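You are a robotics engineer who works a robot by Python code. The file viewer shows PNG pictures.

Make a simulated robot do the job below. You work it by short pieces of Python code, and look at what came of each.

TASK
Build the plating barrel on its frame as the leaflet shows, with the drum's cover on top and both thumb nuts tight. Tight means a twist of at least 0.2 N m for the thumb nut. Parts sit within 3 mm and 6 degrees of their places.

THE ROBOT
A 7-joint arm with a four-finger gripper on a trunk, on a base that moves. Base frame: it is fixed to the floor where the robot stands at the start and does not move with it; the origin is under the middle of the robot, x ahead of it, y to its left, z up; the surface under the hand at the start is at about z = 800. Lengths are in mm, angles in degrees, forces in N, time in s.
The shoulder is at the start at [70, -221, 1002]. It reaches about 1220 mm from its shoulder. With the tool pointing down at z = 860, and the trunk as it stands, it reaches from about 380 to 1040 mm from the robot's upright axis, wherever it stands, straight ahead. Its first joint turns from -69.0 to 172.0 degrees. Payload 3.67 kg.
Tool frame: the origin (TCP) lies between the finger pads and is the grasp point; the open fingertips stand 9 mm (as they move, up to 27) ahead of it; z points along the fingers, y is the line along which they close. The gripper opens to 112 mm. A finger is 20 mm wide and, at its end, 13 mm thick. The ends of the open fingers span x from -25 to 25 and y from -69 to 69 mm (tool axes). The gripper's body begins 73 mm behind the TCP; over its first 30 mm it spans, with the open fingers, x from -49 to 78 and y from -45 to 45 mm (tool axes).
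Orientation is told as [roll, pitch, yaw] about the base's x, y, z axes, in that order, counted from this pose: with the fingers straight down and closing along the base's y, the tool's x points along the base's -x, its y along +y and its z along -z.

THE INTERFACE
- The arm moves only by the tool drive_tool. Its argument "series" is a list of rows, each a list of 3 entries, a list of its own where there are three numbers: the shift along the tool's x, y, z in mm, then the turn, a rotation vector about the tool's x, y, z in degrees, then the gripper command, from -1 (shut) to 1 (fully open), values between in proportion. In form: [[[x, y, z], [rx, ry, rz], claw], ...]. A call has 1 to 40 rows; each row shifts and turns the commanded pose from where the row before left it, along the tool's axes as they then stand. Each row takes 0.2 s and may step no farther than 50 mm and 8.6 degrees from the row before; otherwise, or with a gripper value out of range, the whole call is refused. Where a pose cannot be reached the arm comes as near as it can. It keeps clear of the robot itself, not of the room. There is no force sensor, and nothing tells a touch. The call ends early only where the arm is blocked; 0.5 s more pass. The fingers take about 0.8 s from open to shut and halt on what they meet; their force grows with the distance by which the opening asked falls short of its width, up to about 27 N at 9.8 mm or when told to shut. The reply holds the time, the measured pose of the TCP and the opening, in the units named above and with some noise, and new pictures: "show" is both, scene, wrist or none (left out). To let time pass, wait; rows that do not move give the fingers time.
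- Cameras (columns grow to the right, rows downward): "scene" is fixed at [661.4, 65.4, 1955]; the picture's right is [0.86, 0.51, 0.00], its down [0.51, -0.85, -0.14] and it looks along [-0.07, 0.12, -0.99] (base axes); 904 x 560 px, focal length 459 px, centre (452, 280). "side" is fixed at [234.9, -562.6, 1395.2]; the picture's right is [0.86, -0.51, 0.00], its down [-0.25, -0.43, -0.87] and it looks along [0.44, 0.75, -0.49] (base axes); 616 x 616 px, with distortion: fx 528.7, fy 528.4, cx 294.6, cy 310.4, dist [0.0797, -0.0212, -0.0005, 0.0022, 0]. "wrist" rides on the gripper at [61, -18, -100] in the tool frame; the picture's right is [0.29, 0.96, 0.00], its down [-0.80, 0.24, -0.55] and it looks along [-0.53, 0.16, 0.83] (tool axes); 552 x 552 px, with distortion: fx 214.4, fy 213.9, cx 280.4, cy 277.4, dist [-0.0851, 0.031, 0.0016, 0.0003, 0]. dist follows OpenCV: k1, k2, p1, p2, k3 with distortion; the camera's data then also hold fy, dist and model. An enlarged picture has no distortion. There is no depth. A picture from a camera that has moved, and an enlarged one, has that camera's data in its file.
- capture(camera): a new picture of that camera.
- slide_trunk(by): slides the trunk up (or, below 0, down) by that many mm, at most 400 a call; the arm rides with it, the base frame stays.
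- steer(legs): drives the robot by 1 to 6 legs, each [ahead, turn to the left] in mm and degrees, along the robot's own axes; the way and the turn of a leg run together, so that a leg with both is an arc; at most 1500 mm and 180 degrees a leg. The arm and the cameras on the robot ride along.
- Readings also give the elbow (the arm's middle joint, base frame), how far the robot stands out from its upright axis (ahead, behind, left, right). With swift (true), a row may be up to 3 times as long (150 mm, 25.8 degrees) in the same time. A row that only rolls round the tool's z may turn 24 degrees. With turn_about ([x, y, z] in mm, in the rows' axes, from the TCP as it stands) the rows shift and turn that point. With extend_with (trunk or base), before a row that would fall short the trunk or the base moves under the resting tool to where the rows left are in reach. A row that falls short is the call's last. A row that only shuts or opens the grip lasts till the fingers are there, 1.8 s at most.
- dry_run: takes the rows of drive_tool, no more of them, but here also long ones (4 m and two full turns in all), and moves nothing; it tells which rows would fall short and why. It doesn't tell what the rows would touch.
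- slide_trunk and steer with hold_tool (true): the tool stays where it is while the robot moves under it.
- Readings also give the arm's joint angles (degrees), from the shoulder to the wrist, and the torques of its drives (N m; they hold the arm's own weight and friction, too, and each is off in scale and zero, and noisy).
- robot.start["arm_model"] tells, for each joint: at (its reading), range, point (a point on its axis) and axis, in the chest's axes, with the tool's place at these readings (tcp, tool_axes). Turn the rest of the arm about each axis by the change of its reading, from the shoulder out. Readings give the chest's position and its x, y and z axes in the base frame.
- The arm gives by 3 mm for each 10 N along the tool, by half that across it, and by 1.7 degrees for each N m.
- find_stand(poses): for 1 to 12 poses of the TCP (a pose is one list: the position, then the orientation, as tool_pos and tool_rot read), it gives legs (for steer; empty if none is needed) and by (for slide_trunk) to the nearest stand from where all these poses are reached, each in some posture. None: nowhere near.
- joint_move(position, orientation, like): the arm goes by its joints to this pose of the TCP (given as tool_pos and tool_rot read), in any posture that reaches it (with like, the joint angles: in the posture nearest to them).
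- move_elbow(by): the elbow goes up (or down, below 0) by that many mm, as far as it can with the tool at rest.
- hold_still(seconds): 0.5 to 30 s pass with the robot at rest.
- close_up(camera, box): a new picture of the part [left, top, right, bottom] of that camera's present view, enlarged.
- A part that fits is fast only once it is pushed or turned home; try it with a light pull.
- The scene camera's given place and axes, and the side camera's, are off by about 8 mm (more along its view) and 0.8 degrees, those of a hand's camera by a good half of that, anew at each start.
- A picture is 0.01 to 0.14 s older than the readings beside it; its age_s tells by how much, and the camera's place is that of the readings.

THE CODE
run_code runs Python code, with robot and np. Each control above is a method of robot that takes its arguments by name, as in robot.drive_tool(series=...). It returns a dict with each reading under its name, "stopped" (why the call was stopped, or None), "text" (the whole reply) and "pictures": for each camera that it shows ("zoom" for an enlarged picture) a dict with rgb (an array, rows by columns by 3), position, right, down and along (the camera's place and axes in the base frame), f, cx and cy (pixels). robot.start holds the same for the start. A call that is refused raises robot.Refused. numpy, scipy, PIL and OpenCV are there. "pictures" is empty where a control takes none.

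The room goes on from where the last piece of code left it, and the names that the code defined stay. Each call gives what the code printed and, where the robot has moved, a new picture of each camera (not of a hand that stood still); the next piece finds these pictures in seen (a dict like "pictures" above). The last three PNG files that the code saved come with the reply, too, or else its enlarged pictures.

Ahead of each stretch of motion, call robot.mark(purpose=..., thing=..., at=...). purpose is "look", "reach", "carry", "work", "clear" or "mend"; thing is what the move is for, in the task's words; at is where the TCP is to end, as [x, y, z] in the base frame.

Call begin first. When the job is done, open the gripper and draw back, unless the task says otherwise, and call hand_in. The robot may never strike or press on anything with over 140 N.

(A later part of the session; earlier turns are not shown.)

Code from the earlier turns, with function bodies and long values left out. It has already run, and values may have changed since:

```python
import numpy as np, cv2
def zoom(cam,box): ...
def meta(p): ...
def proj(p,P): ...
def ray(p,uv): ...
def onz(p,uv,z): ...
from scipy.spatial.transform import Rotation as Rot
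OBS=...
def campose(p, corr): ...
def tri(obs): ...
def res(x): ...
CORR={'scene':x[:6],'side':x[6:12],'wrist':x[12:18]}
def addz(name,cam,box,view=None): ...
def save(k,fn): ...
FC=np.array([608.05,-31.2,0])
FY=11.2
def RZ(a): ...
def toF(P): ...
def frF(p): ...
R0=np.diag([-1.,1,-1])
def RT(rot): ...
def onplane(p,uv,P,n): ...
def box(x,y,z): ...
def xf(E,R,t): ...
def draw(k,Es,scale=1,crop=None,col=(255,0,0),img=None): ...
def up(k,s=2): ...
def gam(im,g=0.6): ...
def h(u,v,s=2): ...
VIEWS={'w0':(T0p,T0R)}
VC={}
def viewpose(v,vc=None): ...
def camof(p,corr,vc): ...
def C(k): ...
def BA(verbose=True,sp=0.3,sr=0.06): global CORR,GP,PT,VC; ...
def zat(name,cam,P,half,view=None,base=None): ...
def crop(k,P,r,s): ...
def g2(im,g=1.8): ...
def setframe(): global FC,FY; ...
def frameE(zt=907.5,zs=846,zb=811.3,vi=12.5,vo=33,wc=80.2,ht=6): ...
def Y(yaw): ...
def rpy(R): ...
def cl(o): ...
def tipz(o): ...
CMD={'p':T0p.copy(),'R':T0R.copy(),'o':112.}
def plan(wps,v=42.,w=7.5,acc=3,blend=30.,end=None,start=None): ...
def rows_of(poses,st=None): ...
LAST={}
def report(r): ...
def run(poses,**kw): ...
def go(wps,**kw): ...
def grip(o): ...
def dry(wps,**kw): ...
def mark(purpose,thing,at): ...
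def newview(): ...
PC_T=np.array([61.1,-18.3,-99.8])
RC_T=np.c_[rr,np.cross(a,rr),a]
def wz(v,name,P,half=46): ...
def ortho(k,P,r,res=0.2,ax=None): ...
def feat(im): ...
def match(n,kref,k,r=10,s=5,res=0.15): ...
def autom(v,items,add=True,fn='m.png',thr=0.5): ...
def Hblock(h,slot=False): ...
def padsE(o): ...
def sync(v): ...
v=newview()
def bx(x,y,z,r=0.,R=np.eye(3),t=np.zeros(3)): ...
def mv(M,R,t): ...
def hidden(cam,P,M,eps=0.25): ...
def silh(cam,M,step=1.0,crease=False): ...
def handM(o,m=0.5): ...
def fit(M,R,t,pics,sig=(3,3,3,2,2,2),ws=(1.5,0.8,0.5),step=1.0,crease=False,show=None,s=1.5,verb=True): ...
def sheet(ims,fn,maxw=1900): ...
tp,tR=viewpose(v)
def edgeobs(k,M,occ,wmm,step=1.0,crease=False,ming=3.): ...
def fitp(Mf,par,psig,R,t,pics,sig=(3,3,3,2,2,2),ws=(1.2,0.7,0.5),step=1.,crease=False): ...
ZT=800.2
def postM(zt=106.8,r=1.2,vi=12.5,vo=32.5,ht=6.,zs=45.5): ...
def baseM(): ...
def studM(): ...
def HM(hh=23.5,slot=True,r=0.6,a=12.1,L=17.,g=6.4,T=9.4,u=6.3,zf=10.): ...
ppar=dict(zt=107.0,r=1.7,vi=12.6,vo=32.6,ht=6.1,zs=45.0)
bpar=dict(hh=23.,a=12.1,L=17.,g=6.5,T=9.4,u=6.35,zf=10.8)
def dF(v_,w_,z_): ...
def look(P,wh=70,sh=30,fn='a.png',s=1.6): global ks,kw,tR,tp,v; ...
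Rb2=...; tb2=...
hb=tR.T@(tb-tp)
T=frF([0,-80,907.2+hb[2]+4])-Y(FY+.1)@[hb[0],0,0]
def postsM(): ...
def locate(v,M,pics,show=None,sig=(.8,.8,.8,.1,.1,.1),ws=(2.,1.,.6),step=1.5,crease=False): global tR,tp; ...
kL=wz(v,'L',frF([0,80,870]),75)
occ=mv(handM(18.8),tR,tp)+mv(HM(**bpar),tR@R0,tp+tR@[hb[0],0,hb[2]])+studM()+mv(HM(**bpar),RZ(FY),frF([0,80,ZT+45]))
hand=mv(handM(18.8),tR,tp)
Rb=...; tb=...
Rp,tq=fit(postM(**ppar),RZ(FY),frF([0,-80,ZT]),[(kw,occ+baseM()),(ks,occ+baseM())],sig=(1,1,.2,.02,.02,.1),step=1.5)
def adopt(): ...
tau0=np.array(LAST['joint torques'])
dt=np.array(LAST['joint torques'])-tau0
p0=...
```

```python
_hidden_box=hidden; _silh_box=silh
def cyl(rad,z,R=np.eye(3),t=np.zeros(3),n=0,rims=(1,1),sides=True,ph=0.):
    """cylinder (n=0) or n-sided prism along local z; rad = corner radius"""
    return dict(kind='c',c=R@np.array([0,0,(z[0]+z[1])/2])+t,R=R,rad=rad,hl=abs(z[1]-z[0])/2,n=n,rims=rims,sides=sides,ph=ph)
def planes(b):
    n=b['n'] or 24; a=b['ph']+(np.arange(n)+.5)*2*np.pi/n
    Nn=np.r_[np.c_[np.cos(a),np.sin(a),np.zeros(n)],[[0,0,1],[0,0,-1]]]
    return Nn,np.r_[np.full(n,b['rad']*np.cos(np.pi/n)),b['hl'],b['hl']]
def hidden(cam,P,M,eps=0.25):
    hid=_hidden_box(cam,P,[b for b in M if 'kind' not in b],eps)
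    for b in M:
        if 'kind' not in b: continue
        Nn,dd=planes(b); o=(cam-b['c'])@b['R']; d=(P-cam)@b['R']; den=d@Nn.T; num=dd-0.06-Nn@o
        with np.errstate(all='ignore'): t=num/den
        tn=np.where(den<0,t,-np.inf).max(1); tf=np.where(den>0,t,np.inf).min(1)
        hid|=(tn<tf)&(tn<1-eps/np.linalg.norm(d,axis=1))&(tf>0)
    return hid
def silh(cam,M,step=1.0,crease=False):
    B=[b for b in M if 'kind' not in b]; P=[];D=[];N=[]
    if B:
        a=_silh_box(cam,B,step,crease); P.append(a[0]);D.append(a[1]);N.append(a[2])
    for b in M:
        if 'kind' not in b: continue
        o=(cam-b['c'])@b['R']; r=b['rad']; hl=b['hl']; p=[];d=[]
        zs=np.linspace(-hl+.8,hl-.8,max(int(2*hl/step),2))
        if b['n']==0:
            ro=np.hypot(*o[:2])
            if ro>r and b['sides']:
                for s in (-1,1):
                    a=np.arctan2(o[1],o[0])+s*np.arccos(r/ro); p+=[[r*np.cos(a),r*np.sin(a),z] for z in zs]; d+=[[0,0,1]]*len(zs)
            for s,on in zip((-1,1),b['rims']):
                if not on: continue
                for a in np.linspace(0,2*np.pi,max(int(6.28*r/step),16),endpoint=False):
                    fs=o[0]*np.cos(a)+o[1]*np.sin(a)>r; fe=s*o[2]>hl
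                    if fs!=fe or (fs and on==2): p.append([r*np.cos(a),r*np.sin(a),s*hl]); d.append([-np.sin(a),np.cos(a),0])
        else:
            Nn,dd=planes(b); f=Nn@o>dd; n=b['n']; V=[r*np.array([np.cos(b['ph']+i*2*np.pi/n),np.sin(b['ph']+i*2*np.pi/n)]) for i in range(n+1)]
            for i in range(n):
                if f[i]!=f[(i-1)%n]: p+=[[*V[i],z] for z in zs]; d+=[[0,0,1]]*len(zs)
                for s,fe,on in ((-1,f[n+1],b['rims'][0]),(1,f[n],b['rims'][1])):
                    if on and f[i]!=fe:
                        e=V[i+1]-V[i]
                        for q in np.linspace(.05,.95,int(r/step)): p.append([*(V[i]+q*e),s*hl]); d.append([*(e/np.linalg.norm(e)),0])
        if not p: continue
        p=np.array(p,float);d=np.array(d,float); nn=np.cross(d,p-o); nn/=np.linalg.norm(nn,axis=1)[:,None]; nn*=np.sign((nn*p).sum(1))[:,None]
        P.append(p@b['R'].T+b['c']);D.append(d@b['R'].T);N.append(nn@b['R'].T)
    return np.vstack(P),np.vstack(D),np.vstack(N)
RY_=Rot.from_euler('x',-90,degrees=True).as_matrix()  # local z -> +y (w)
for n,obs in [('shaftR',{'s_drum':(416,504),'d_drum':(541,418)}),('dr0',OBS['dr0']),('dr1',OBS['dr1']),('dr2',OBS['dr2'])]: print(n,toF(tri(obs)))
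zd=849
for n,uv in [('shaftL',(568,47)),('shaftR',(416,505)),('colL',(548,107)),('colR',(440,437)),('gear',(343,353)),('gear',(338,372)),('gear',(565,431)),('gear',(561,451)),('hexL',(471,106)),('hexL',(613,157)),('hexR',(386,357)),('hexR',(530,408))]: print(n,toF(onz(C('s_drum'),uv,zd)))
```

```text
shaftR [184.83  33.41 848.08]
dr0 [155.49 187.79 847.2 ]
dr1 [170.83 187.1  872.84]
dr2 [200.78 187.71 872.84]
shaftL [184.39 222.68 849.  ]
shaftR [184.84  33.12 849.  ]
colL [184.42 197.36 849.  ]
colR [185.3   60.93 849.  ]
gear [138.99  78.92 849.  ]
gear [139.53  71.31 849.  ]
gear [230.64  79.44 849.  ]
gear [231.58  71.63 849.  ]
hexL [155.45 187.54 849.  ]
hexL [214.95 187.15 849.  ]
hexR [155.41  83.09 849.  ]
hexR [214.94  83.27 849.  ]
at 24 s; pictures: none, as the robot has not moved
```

```python
def drumM(rh=30.,y0=-44.8,y1=59.6,rg=45.,g0=-56.,g1=-48.5,rc=10.,c=69.,rs=6.,L=94.5):
    # origin: middle of the shaft; y along the axis (left +)
    return [cyl(rh,(y0,y1),RY_,n=6),cyl(rg,(g0,g1),RY_,rims=(0,0),sides=False),cyl(rc,(-c,c),RY_),cyl(rs,(-L,L),RY_)]
cradle=[bx((160,210),(90,180),(800,826),0,RZ(FY),FC)]
dpar,Rd,td=fitp(drumM,dict(rh=30.,y0=-44.8,y1=59.6,rc=10.,c=68.5,rs=6.,L=94.5),dict(rh=.6,y0=1.2,y1=1.2,rc=1.2,c=1.5,rs=.3,L=1.),RZ(FY),frF([185.1,128,847.3]),[('s_drum',cradle),('d_drum',cradle),('w_mid',cradle)],sig=(2,2,2,.5,.5,.5),ws=(1.5,1,.6))
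print(toF(td),Rot.from_matrix(RZ(FY).T@Rd).as_rotvec(degrees=True))
_=fit(drumM(**dpar),Rd,td,[('s_drum',cradle),('d_drum',cradle),('w_mid',cradle)],ws=(.6,),show='a.png',s=1)
```

```text
{'rh': 29.9, 'y0': -44.8, 'y1': 60.0, 'rc': 9.87, 'c': 68.75, 'rs': 5.85, 'L': 94.5} 0.510689980023478
[184.9  127.53 847.88] [-0.02  0.56  0.04]
fit d [-0.   -0.01  0.01  0.   -0.04  0.  ] sd [0.02 0.01 0.02 0.02 0.13 0.02] n [622, 340, 508] mad 0.07
at 24 s; pictures: a.png
```

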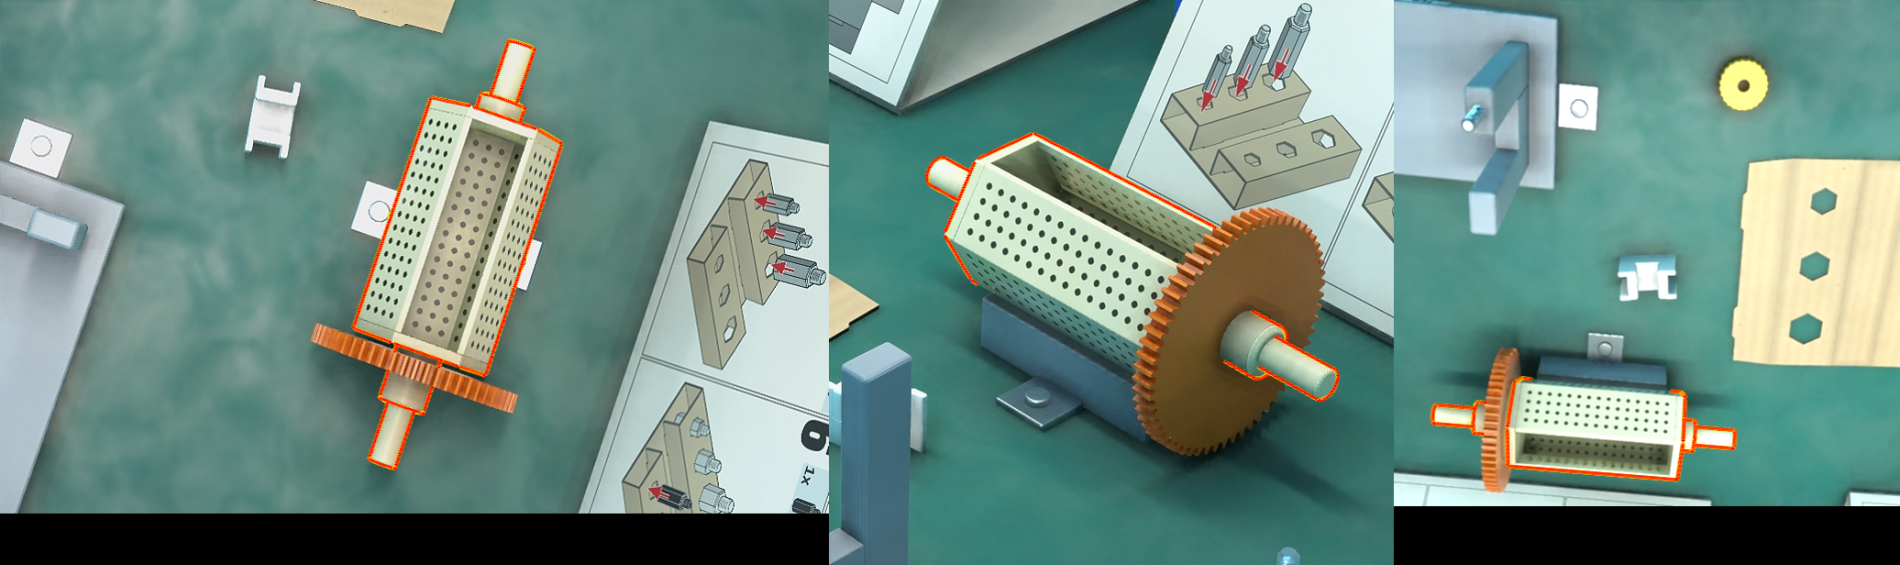

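```python
mark('clear','second white bearing',CMD['p']+[0,0,90])
grip(34)
p0=CMD['p'].copy(); G=td+dF(0,-7,0); yD=FY-90
ps=plan([(p0+[0,0,100],None,None),([G[0]-20,G[1]-30,975],Y(yD+8),80),([G[0],G[1],925],Y(yD),80),([G[0],G[1],861],None,78,25)],blend=28)
mark('reach','drum',[G[0],G[1],861])
run(ps)
look(td,wh=120,sh=55)
hand=mv(handM(78),tR,tp)
locate(v,mv(drumM(**dpar),Rd,td),[(kw,hand+cradle)],show='b.png')
```

```text
t 25.0 stop None pos [ 623.4 -117.2  878.5] rot [-0.1, -0.1, 10.4] open 33.7 | err [ 0.44 -2.23 -1.3 ] [-0.08 -0.12 -0.18]
   q [144.0, 25.6, 34.7, 119.0, -51.4, -52.9, 45.4] tau [30.38, -5.71, 13.96, -9.66, 0.06, 0.43, -0.47] elbow [372.4, -427.0, 1370.1] chest [0.7, -0.5, 1001.7]
t 29.5 stop None pos [770.1 114.2 858.3] rot [-0.2, 0.0, -79.7] open 78.0 | err [ 1.78 -1.87 -2.7 ] [-0.04  0.2  -0.23]
   q [136.7, -10.2, 27.5, 86.1, -14.8, -52.0, 115.9] tau [38.61, 13.2, 7.02, -14.05, 0.12, 0.35, -0.52] elbow [441.5, -111.3, 1350.2] chest [0.9, -0.3, 1002.0]
v9 [769.1  115.46 859.  ] [185.55 119.79 859.  ] [ -0.19  -0.15 -79.66]
fit d [-1.   -1.15 -0.6   0.12 -0.1  -0.02] sd [0.05 0.08 0.09 0.08 0.09 0.05] n [170] mad 0.08
tool [770.1  116.61 859.6 ] [186.74 120.74 859.6 ] [ -0.31  -0.25 -79.63] true-cmd [ 1.78  0.54 -1.4 ]
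at 30 s; pictures: scene, wrist, side, a.png, b.png
```

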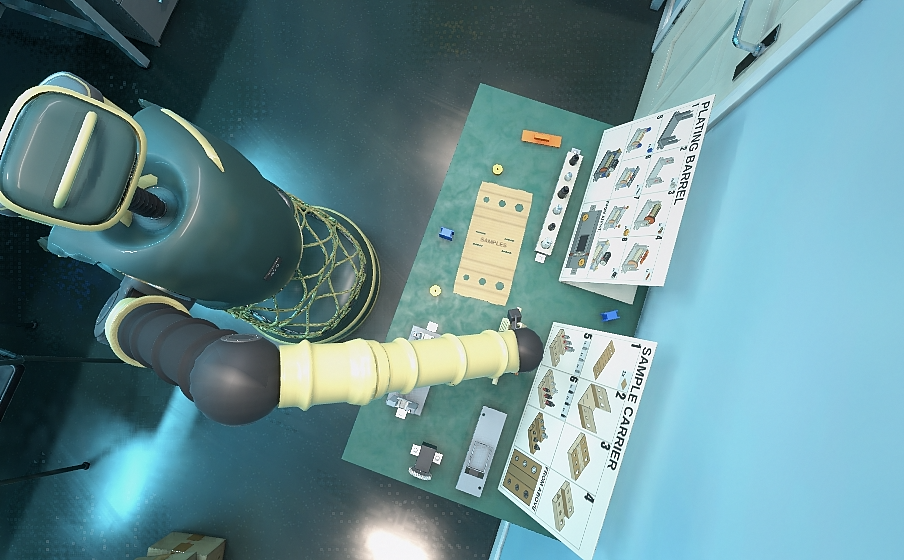

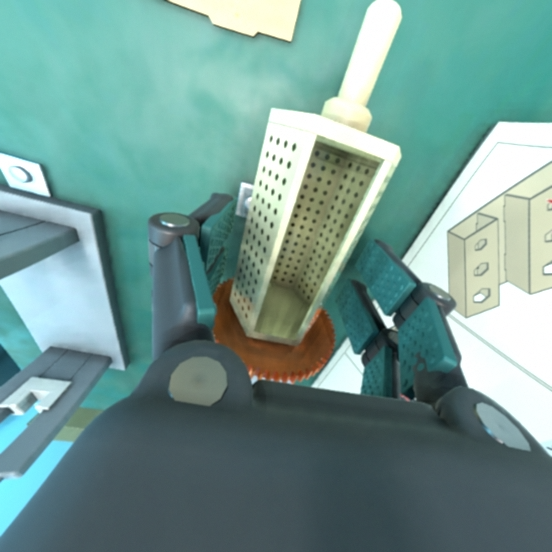

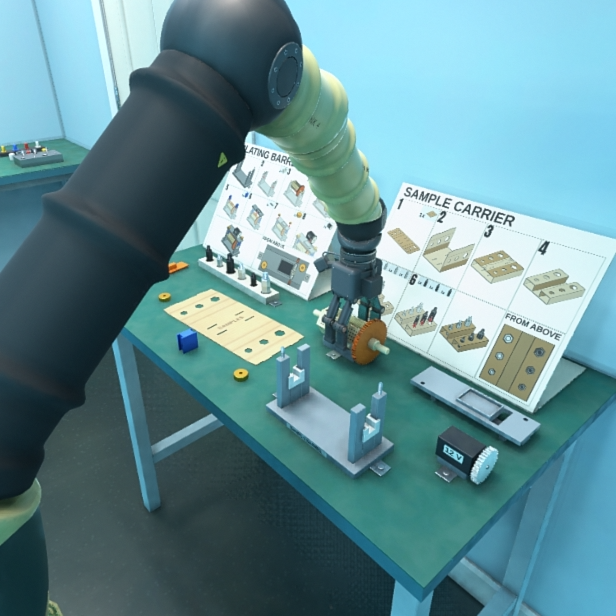

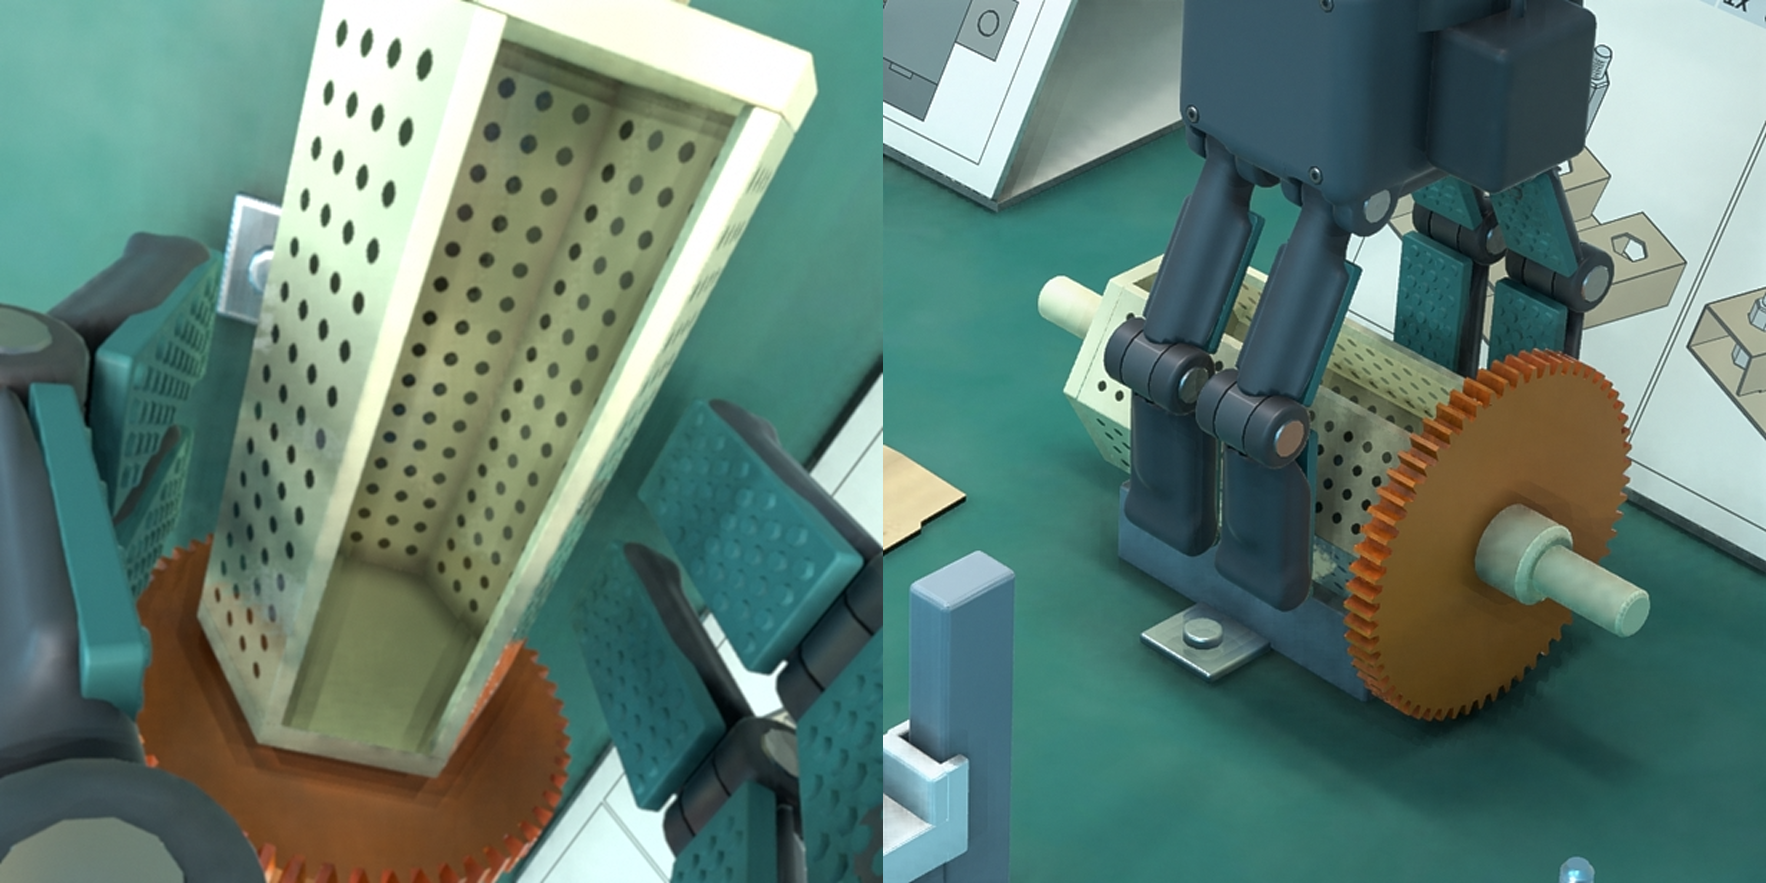

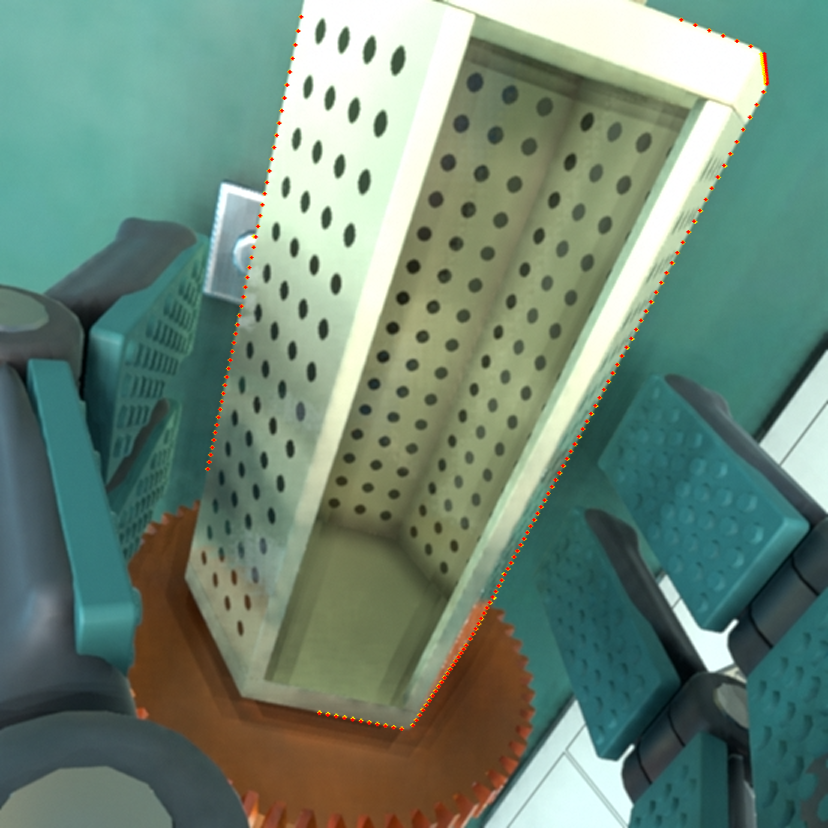

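```python
adopt()
p0=CMD['p']+dF(-1.8,0,0)
run([(p0,Y(yD),70),(p0,Y(yD),0)]); 
hd=Y(yD).T@(td-p0); print(hd)
def tcp_for(P,R,hin): return np.asarray(P)-R@hin
T=tcp_for(frF([0,0,880]),Y(yD),hd)
mark('carry','drum into the bearings',T-[0,0,18])
go([(p0+[0,0,85],None,None),(T+dF(25,12,92),None,None),(T+[0,0,62],None,None,25),(T,None,None,16)],blend=30)
look(frF([0,70,875]),wh=90,sh=75)
```

```text
t 30.6 stop None pos [768.4 115.5 860.4] rot [0.3, 0.1, -79.2] open 59.6 | err [ 0.07 -0.78  0.8 ] [ 0.15 -0.28  0.27]
   q [137.1, -10.1, 27.5, 86.7, -15.0, -51.2, 115.7] tau [36.11, 13.44, 6.93, -13.34, 0.25, 0.61, -0.58] elbow [441.1, -115.5, 1354.0] chest [0.7, -0.3, 1002.0]
[ 6.79 -0.05 11.72]
t 34.1 stop None pos [609.3 -44.5 890. ] rot [0.2, 0.1, -79.2] open 59.6 | err [-0.55 -1.6  -1.72] [ 0.14 -0.18  0.27]
   q [154.2, 2.7, 23.7, 118.3, -19.4, -40.0, 114.8] tau [28.38, 5.05, 7.29, -12.27, 0.23, 0.41, -0.49] elbow [327.8, -231.1, 1455.0] chest [0.8, -0.5, 1002.0]
v10 [608.74 -43.92 891.14] [ -1.23  -7.59 891.14] [  0.35  -0.03 -79.39]
at 34 s; pictures: scene, wrist, side, a.png
```

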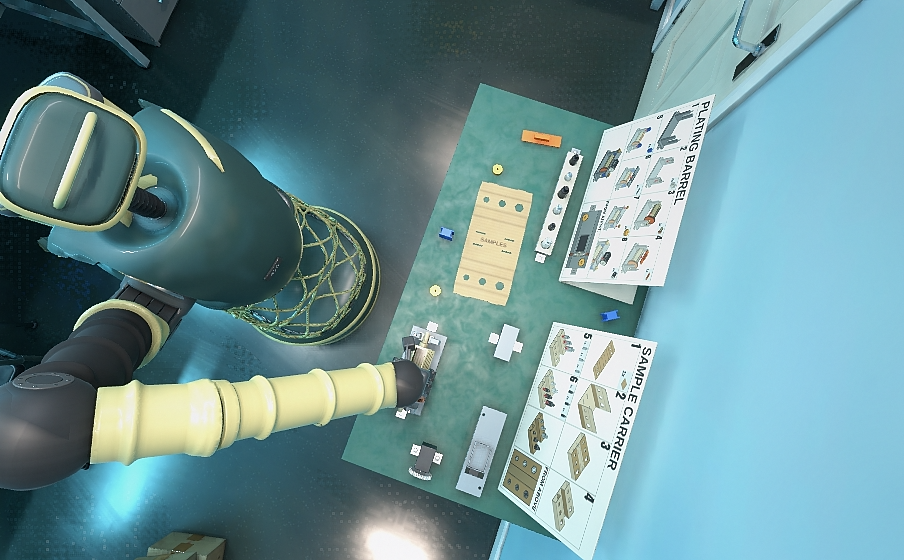

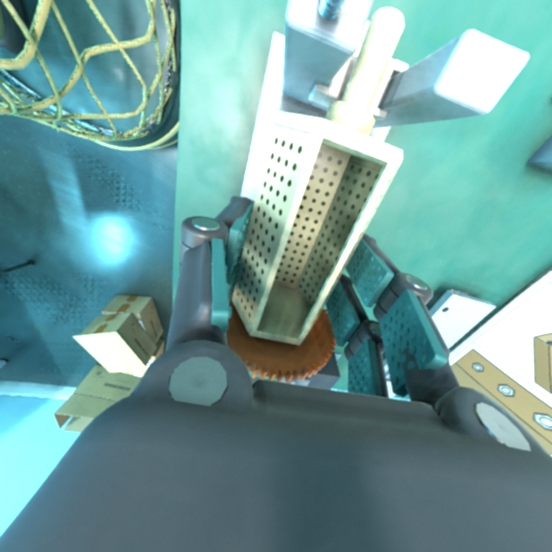

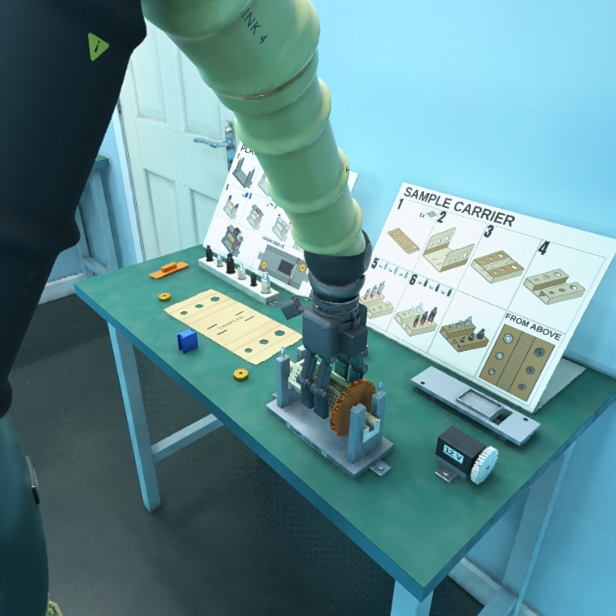

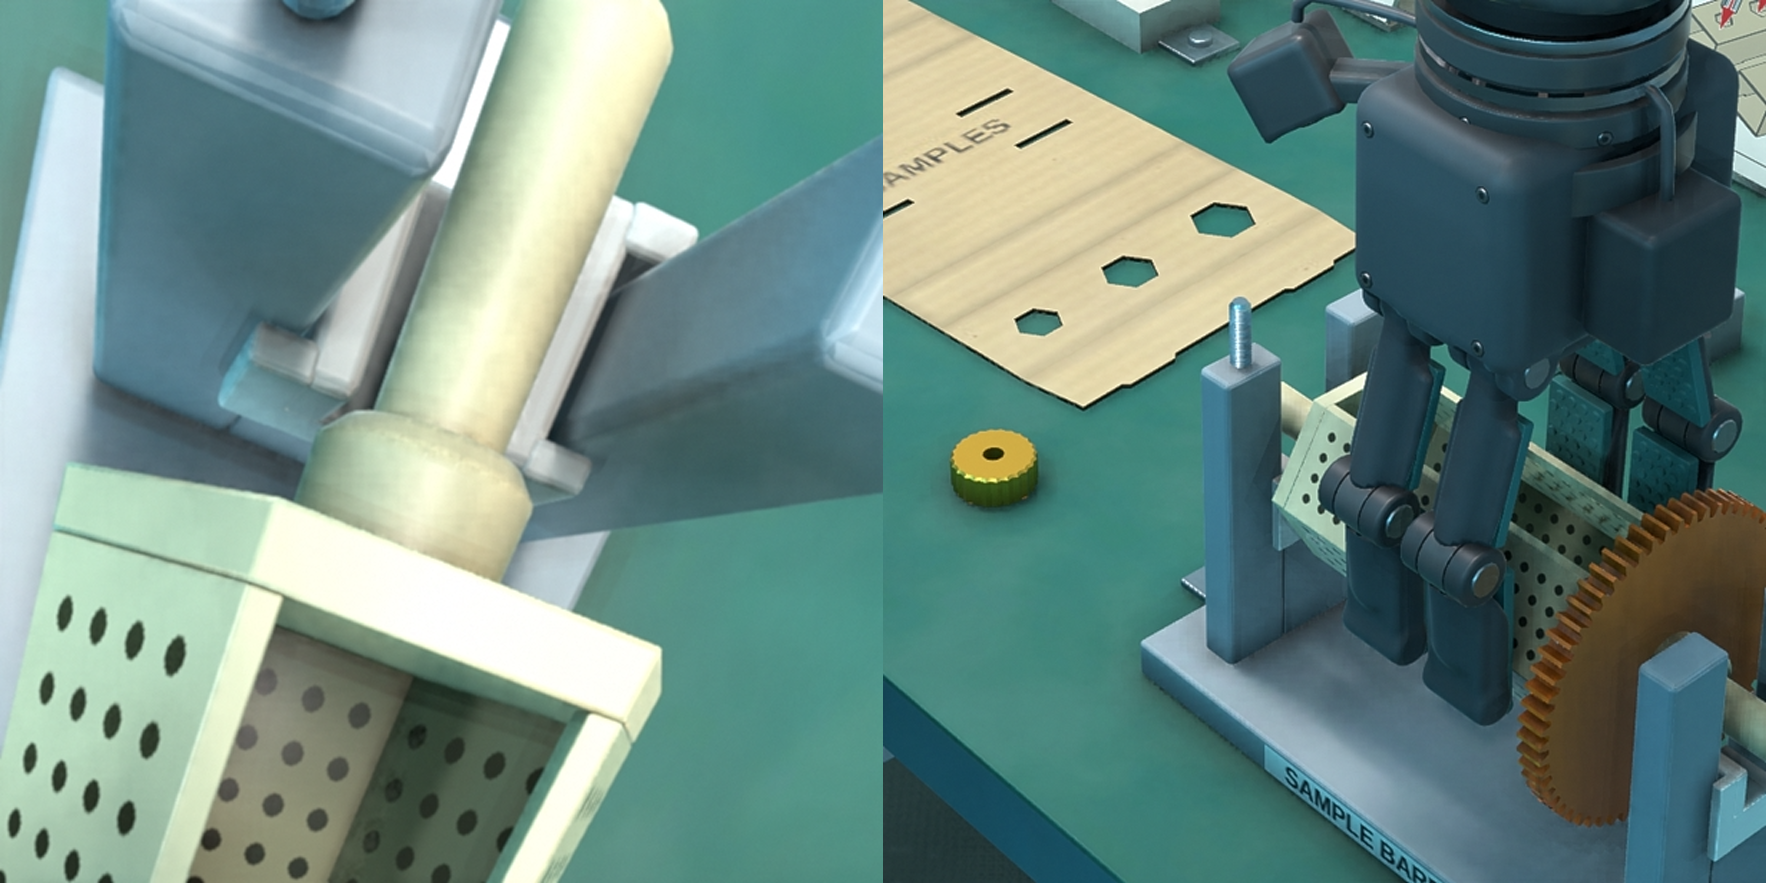

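```python
def bearM(): return mv(HM(**bpar),RZ(FY),frF([0,80,ZT+45]))+mv(HM(**bpar),RZ(FY),frF([0,-80,ZT+45]))
zat(v+'_sR','side',frF([0,-80,875]),35); zat(v+'_scL','scene',frF([0,70,875]),22); k2=wz(v,'p2',frF([0,80,890]),125); k4=wz(v,'body',frF([0,0,880]),110)
Rd2=tR@Y(yD).T@Rd; td2=tp+tR@hd
occ=mv(handM(60),tR,tp)+mv(drumM(**dpar),Rd2,td2)+studM()
locate(v,postsM()+baseM()+bearM(),[(kw,occ),(k2,occ)],show='a.png')
Rd2=tR@Y(yD).T@Rd; td2=tp+tR@hd
occ=mv(handM(60),tR,tp)+postsM()+baseM()+bearM()+studM()
Rd2,td2=fit(drumM(**dpar),Rd2,td2,[(kw,occ),(k4,occ),(v+'_sR',occ),(v+'_scL',occ)],sig=(1,1,1,1,1,.5),ws=(1.5,1,.6),show='b.png')
print(toF(td2),Rot.from_matrix(RZ(FY).T@Rd2).as_rotvec(degrees=True),'ends',toF(td2+Rd2@[0,80,0]),toF(td2+Rd2@[0,-80,0]),'in hand',tR.T@(td2-tp))
```

```text
fit d [-0.37  0.08 -0.04  0.03  0.09  0.05] sd [0.09 0.04 0.15 0.05 0.03 0.06] n [203, 244] mad 0.05
tool [609.11 -44.   891.18] [ -0.88  -7.74 891.18] [  0.44  -0.08 -79.44] true-cmd [-0.74 -1.11 -0.53]
fit d [ 0.02 -0.49 -1.59 -0.27 -0.23 -0.4 ] sd [0.04 0.03 0.07 0.05 0.13 0.03] n [210, 210, 68, 212] mad 0.10
[ -0.82  -1.46 877.87] [-0.37 -0.11 -0.33] ends [ -0.36  78.53 877.36] [ -1.28 -81.46 878.38] in hand [ 6.3  -0.04 13.31]
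at 34 s; pictures: a.png, b.png
```

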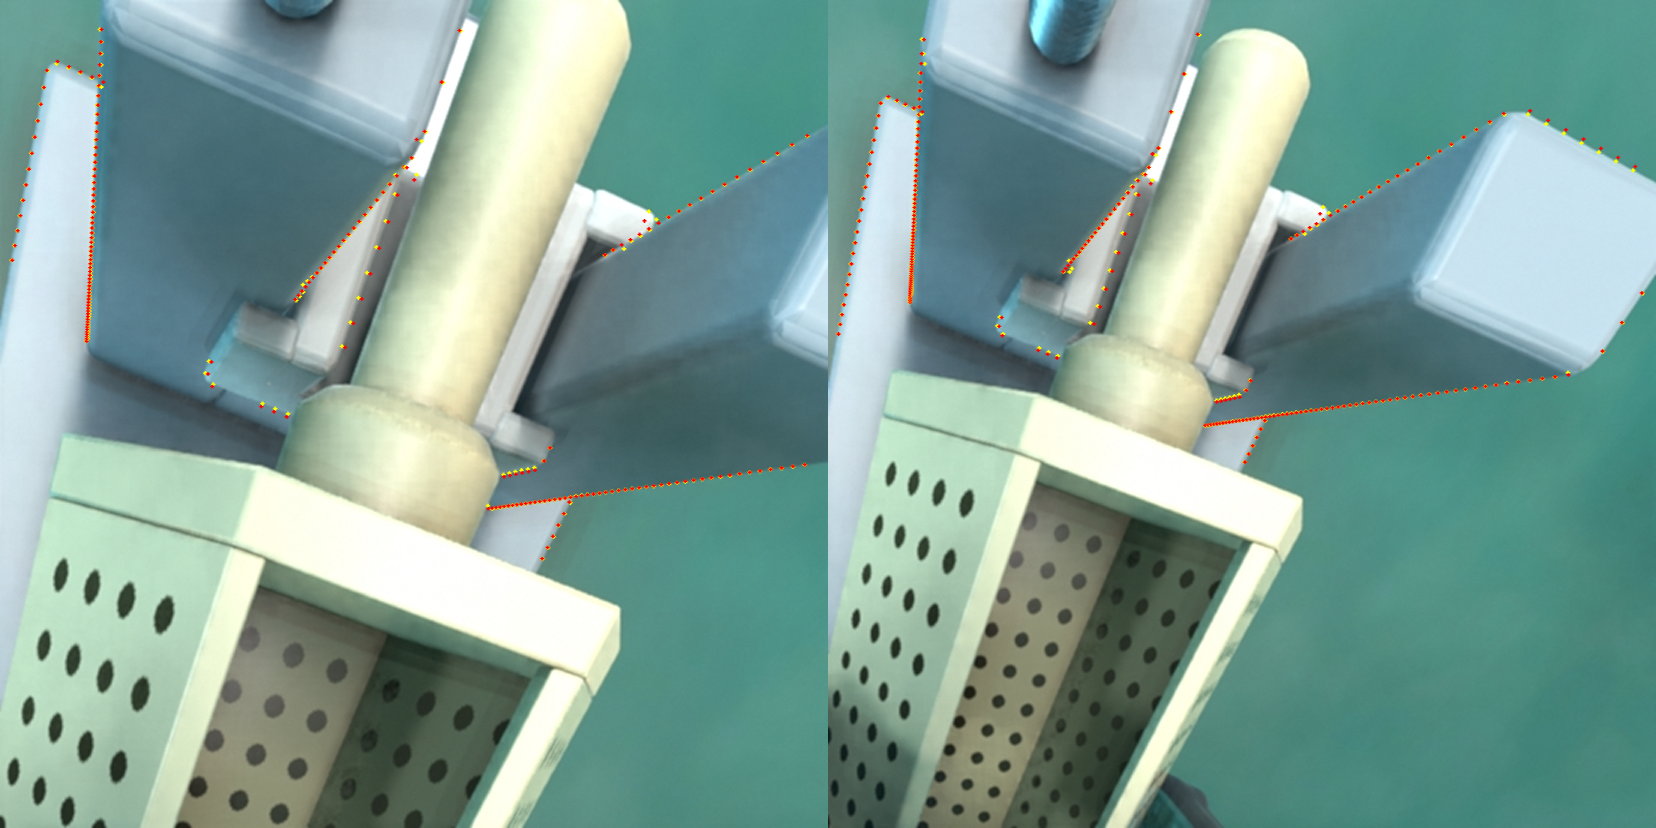

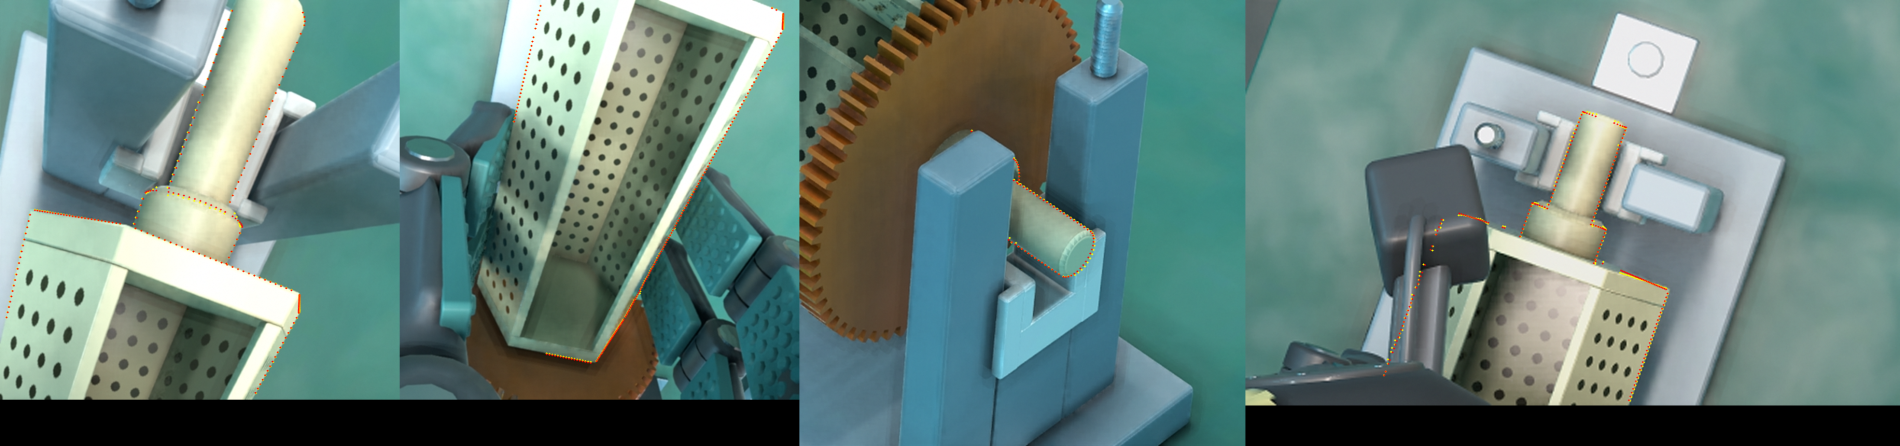

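```python
adopt(); hd=tR.T@(td2-tp)
dR=RZ(FY)@Rot.from_rotvec(np.radians([0.37,0.0,0.33])).as_matrix()@RZ(FY).T
Rn=dR@tR
go([(tcp_for(frF([0,0,876.5]),Rn,hd),Rn,None,4),(tcp_for(frF([0,0,861.6]),Rn,hd),None,None,6)],blend=0.7)
look(frF([0,70,865]),wh=90,sh=35,fn=None); zat(v+'_sR','side',frF([0,-80,870]),35)
sheet([up(kw,1.5),up(v+'_sR',1.4)],'a.png')
```

```text
t 35.3 stop None pos [608.9 -43.3 876.6] rot [0.1, 0.2, -79.1] open 59.6 | err [-0.8  -0.81  1.73] [-0.16  0.31  0.01]
   q [153.0, 1.9, 23.4, 118.4, -19.3, -38.5, 114.8] tau [25.05, 4.89, 6.36, -10.62, 0.29, 0.6, -0.51] elbow [334.9, -225.9, 1449.3] chest [0.6, -0.4, 1002.1]
v11 [610.11 -42.01 875.78] [  0.46  -5.96 875.78] [  0.24   0.09 -79.3 ]
at 35 s; pictures: scene, wrist, side, a.png
```

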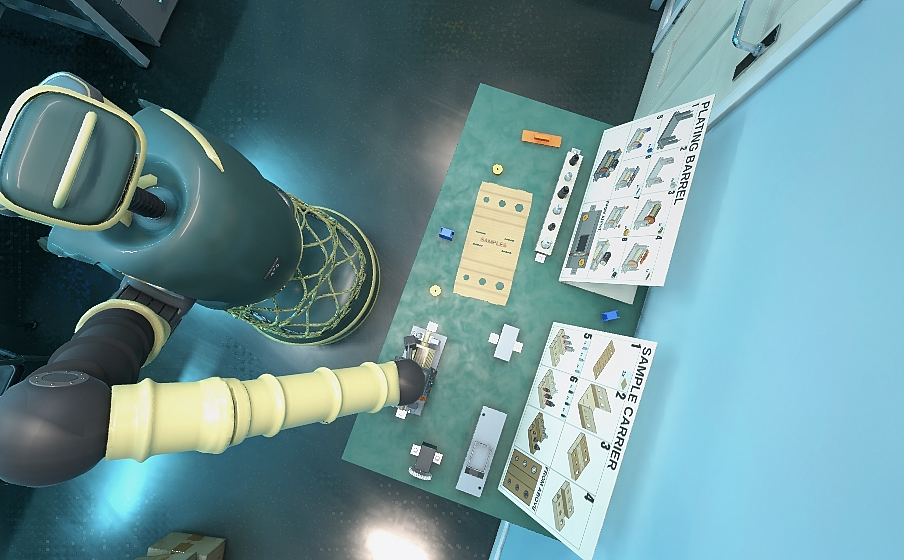

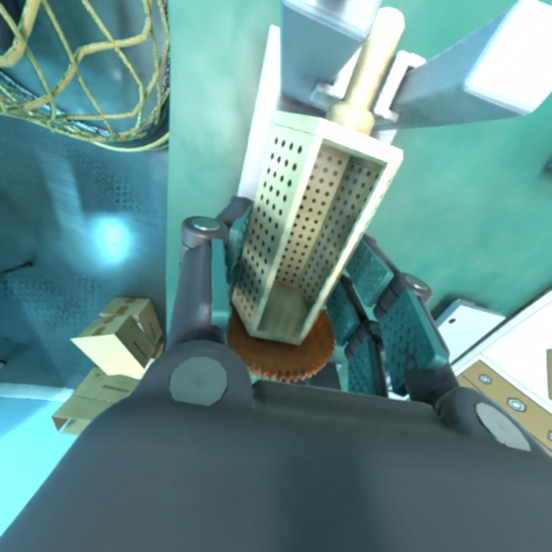

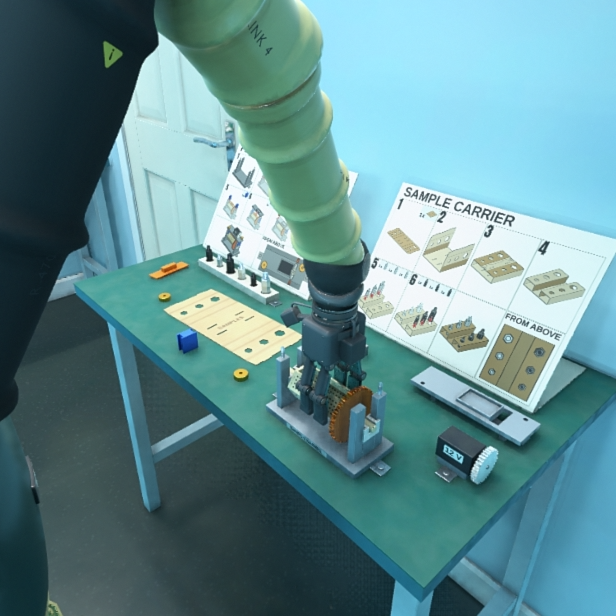

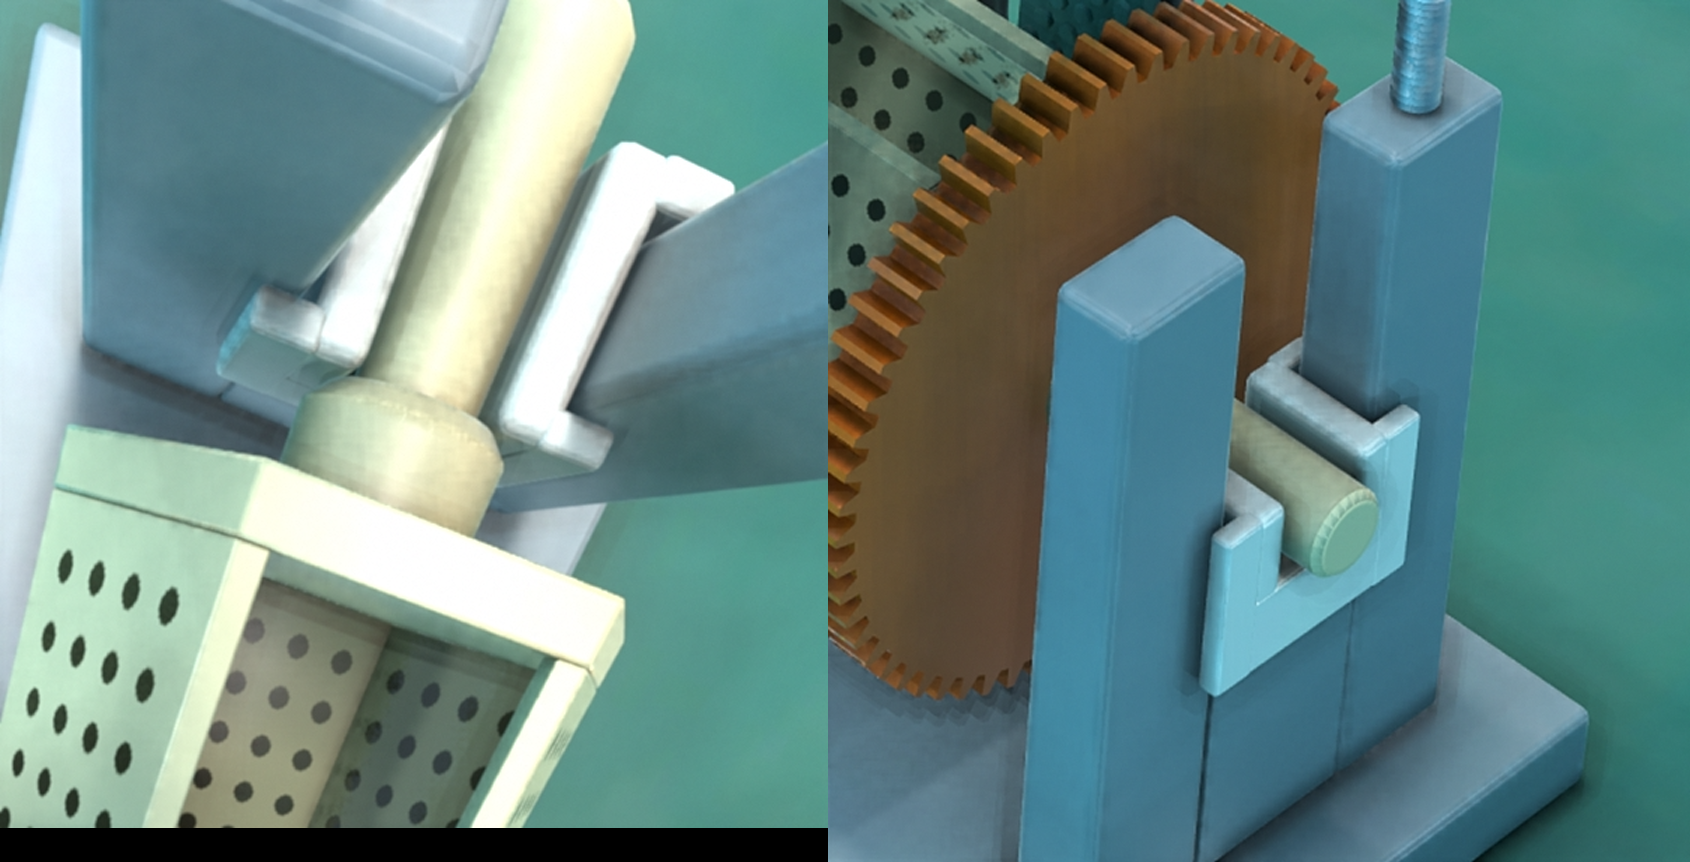

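```python
def circ(r,z,n=24): 
    a=np.linspace(0,2*np.pi,n+1); V=np.c_[r*np.cos(a),r*np.sin(a),np.full(n+1,z)]; return list(zip(V[:-1],V[1:]))
def bodyE():
    E=box((-29,29),(-38,38),(-137,-75))+box((-49,-29),(-16,16),(-124,-84))+circ(34,-140)+circ(34,-172)+circ(42,-185)+circ(43,-221)
    E+=xf(box((-13,13),(-13,13),(-24,0)),RC_T,PC_T+RC_T@CORR['wrist'][:3]*0)
    return E
p,R=viewpose('v10'); i1=draw('v10_side',xf(bodyE(),R,p),1.5); i1=gam(i1,.7)
p,R=viewpose('w0'); i2=gam(draw('d_grip',xf(bodyE(),R,p),1.5),.7)
sheet([i1,i2],'a.png')
p,R=viewpose('w0'); i3=draw('s_grip',xf(bodyE(),R,p),1.2)
zat('tmp','side',tp+[0,0,200],70); i4=gam(draw('tmp',xf(bodyE(),tR,tp),1.2),.7)
sheet([i3,i4],'b.png')
```

```text
at 35 s; pictures: a.png, b.png
```

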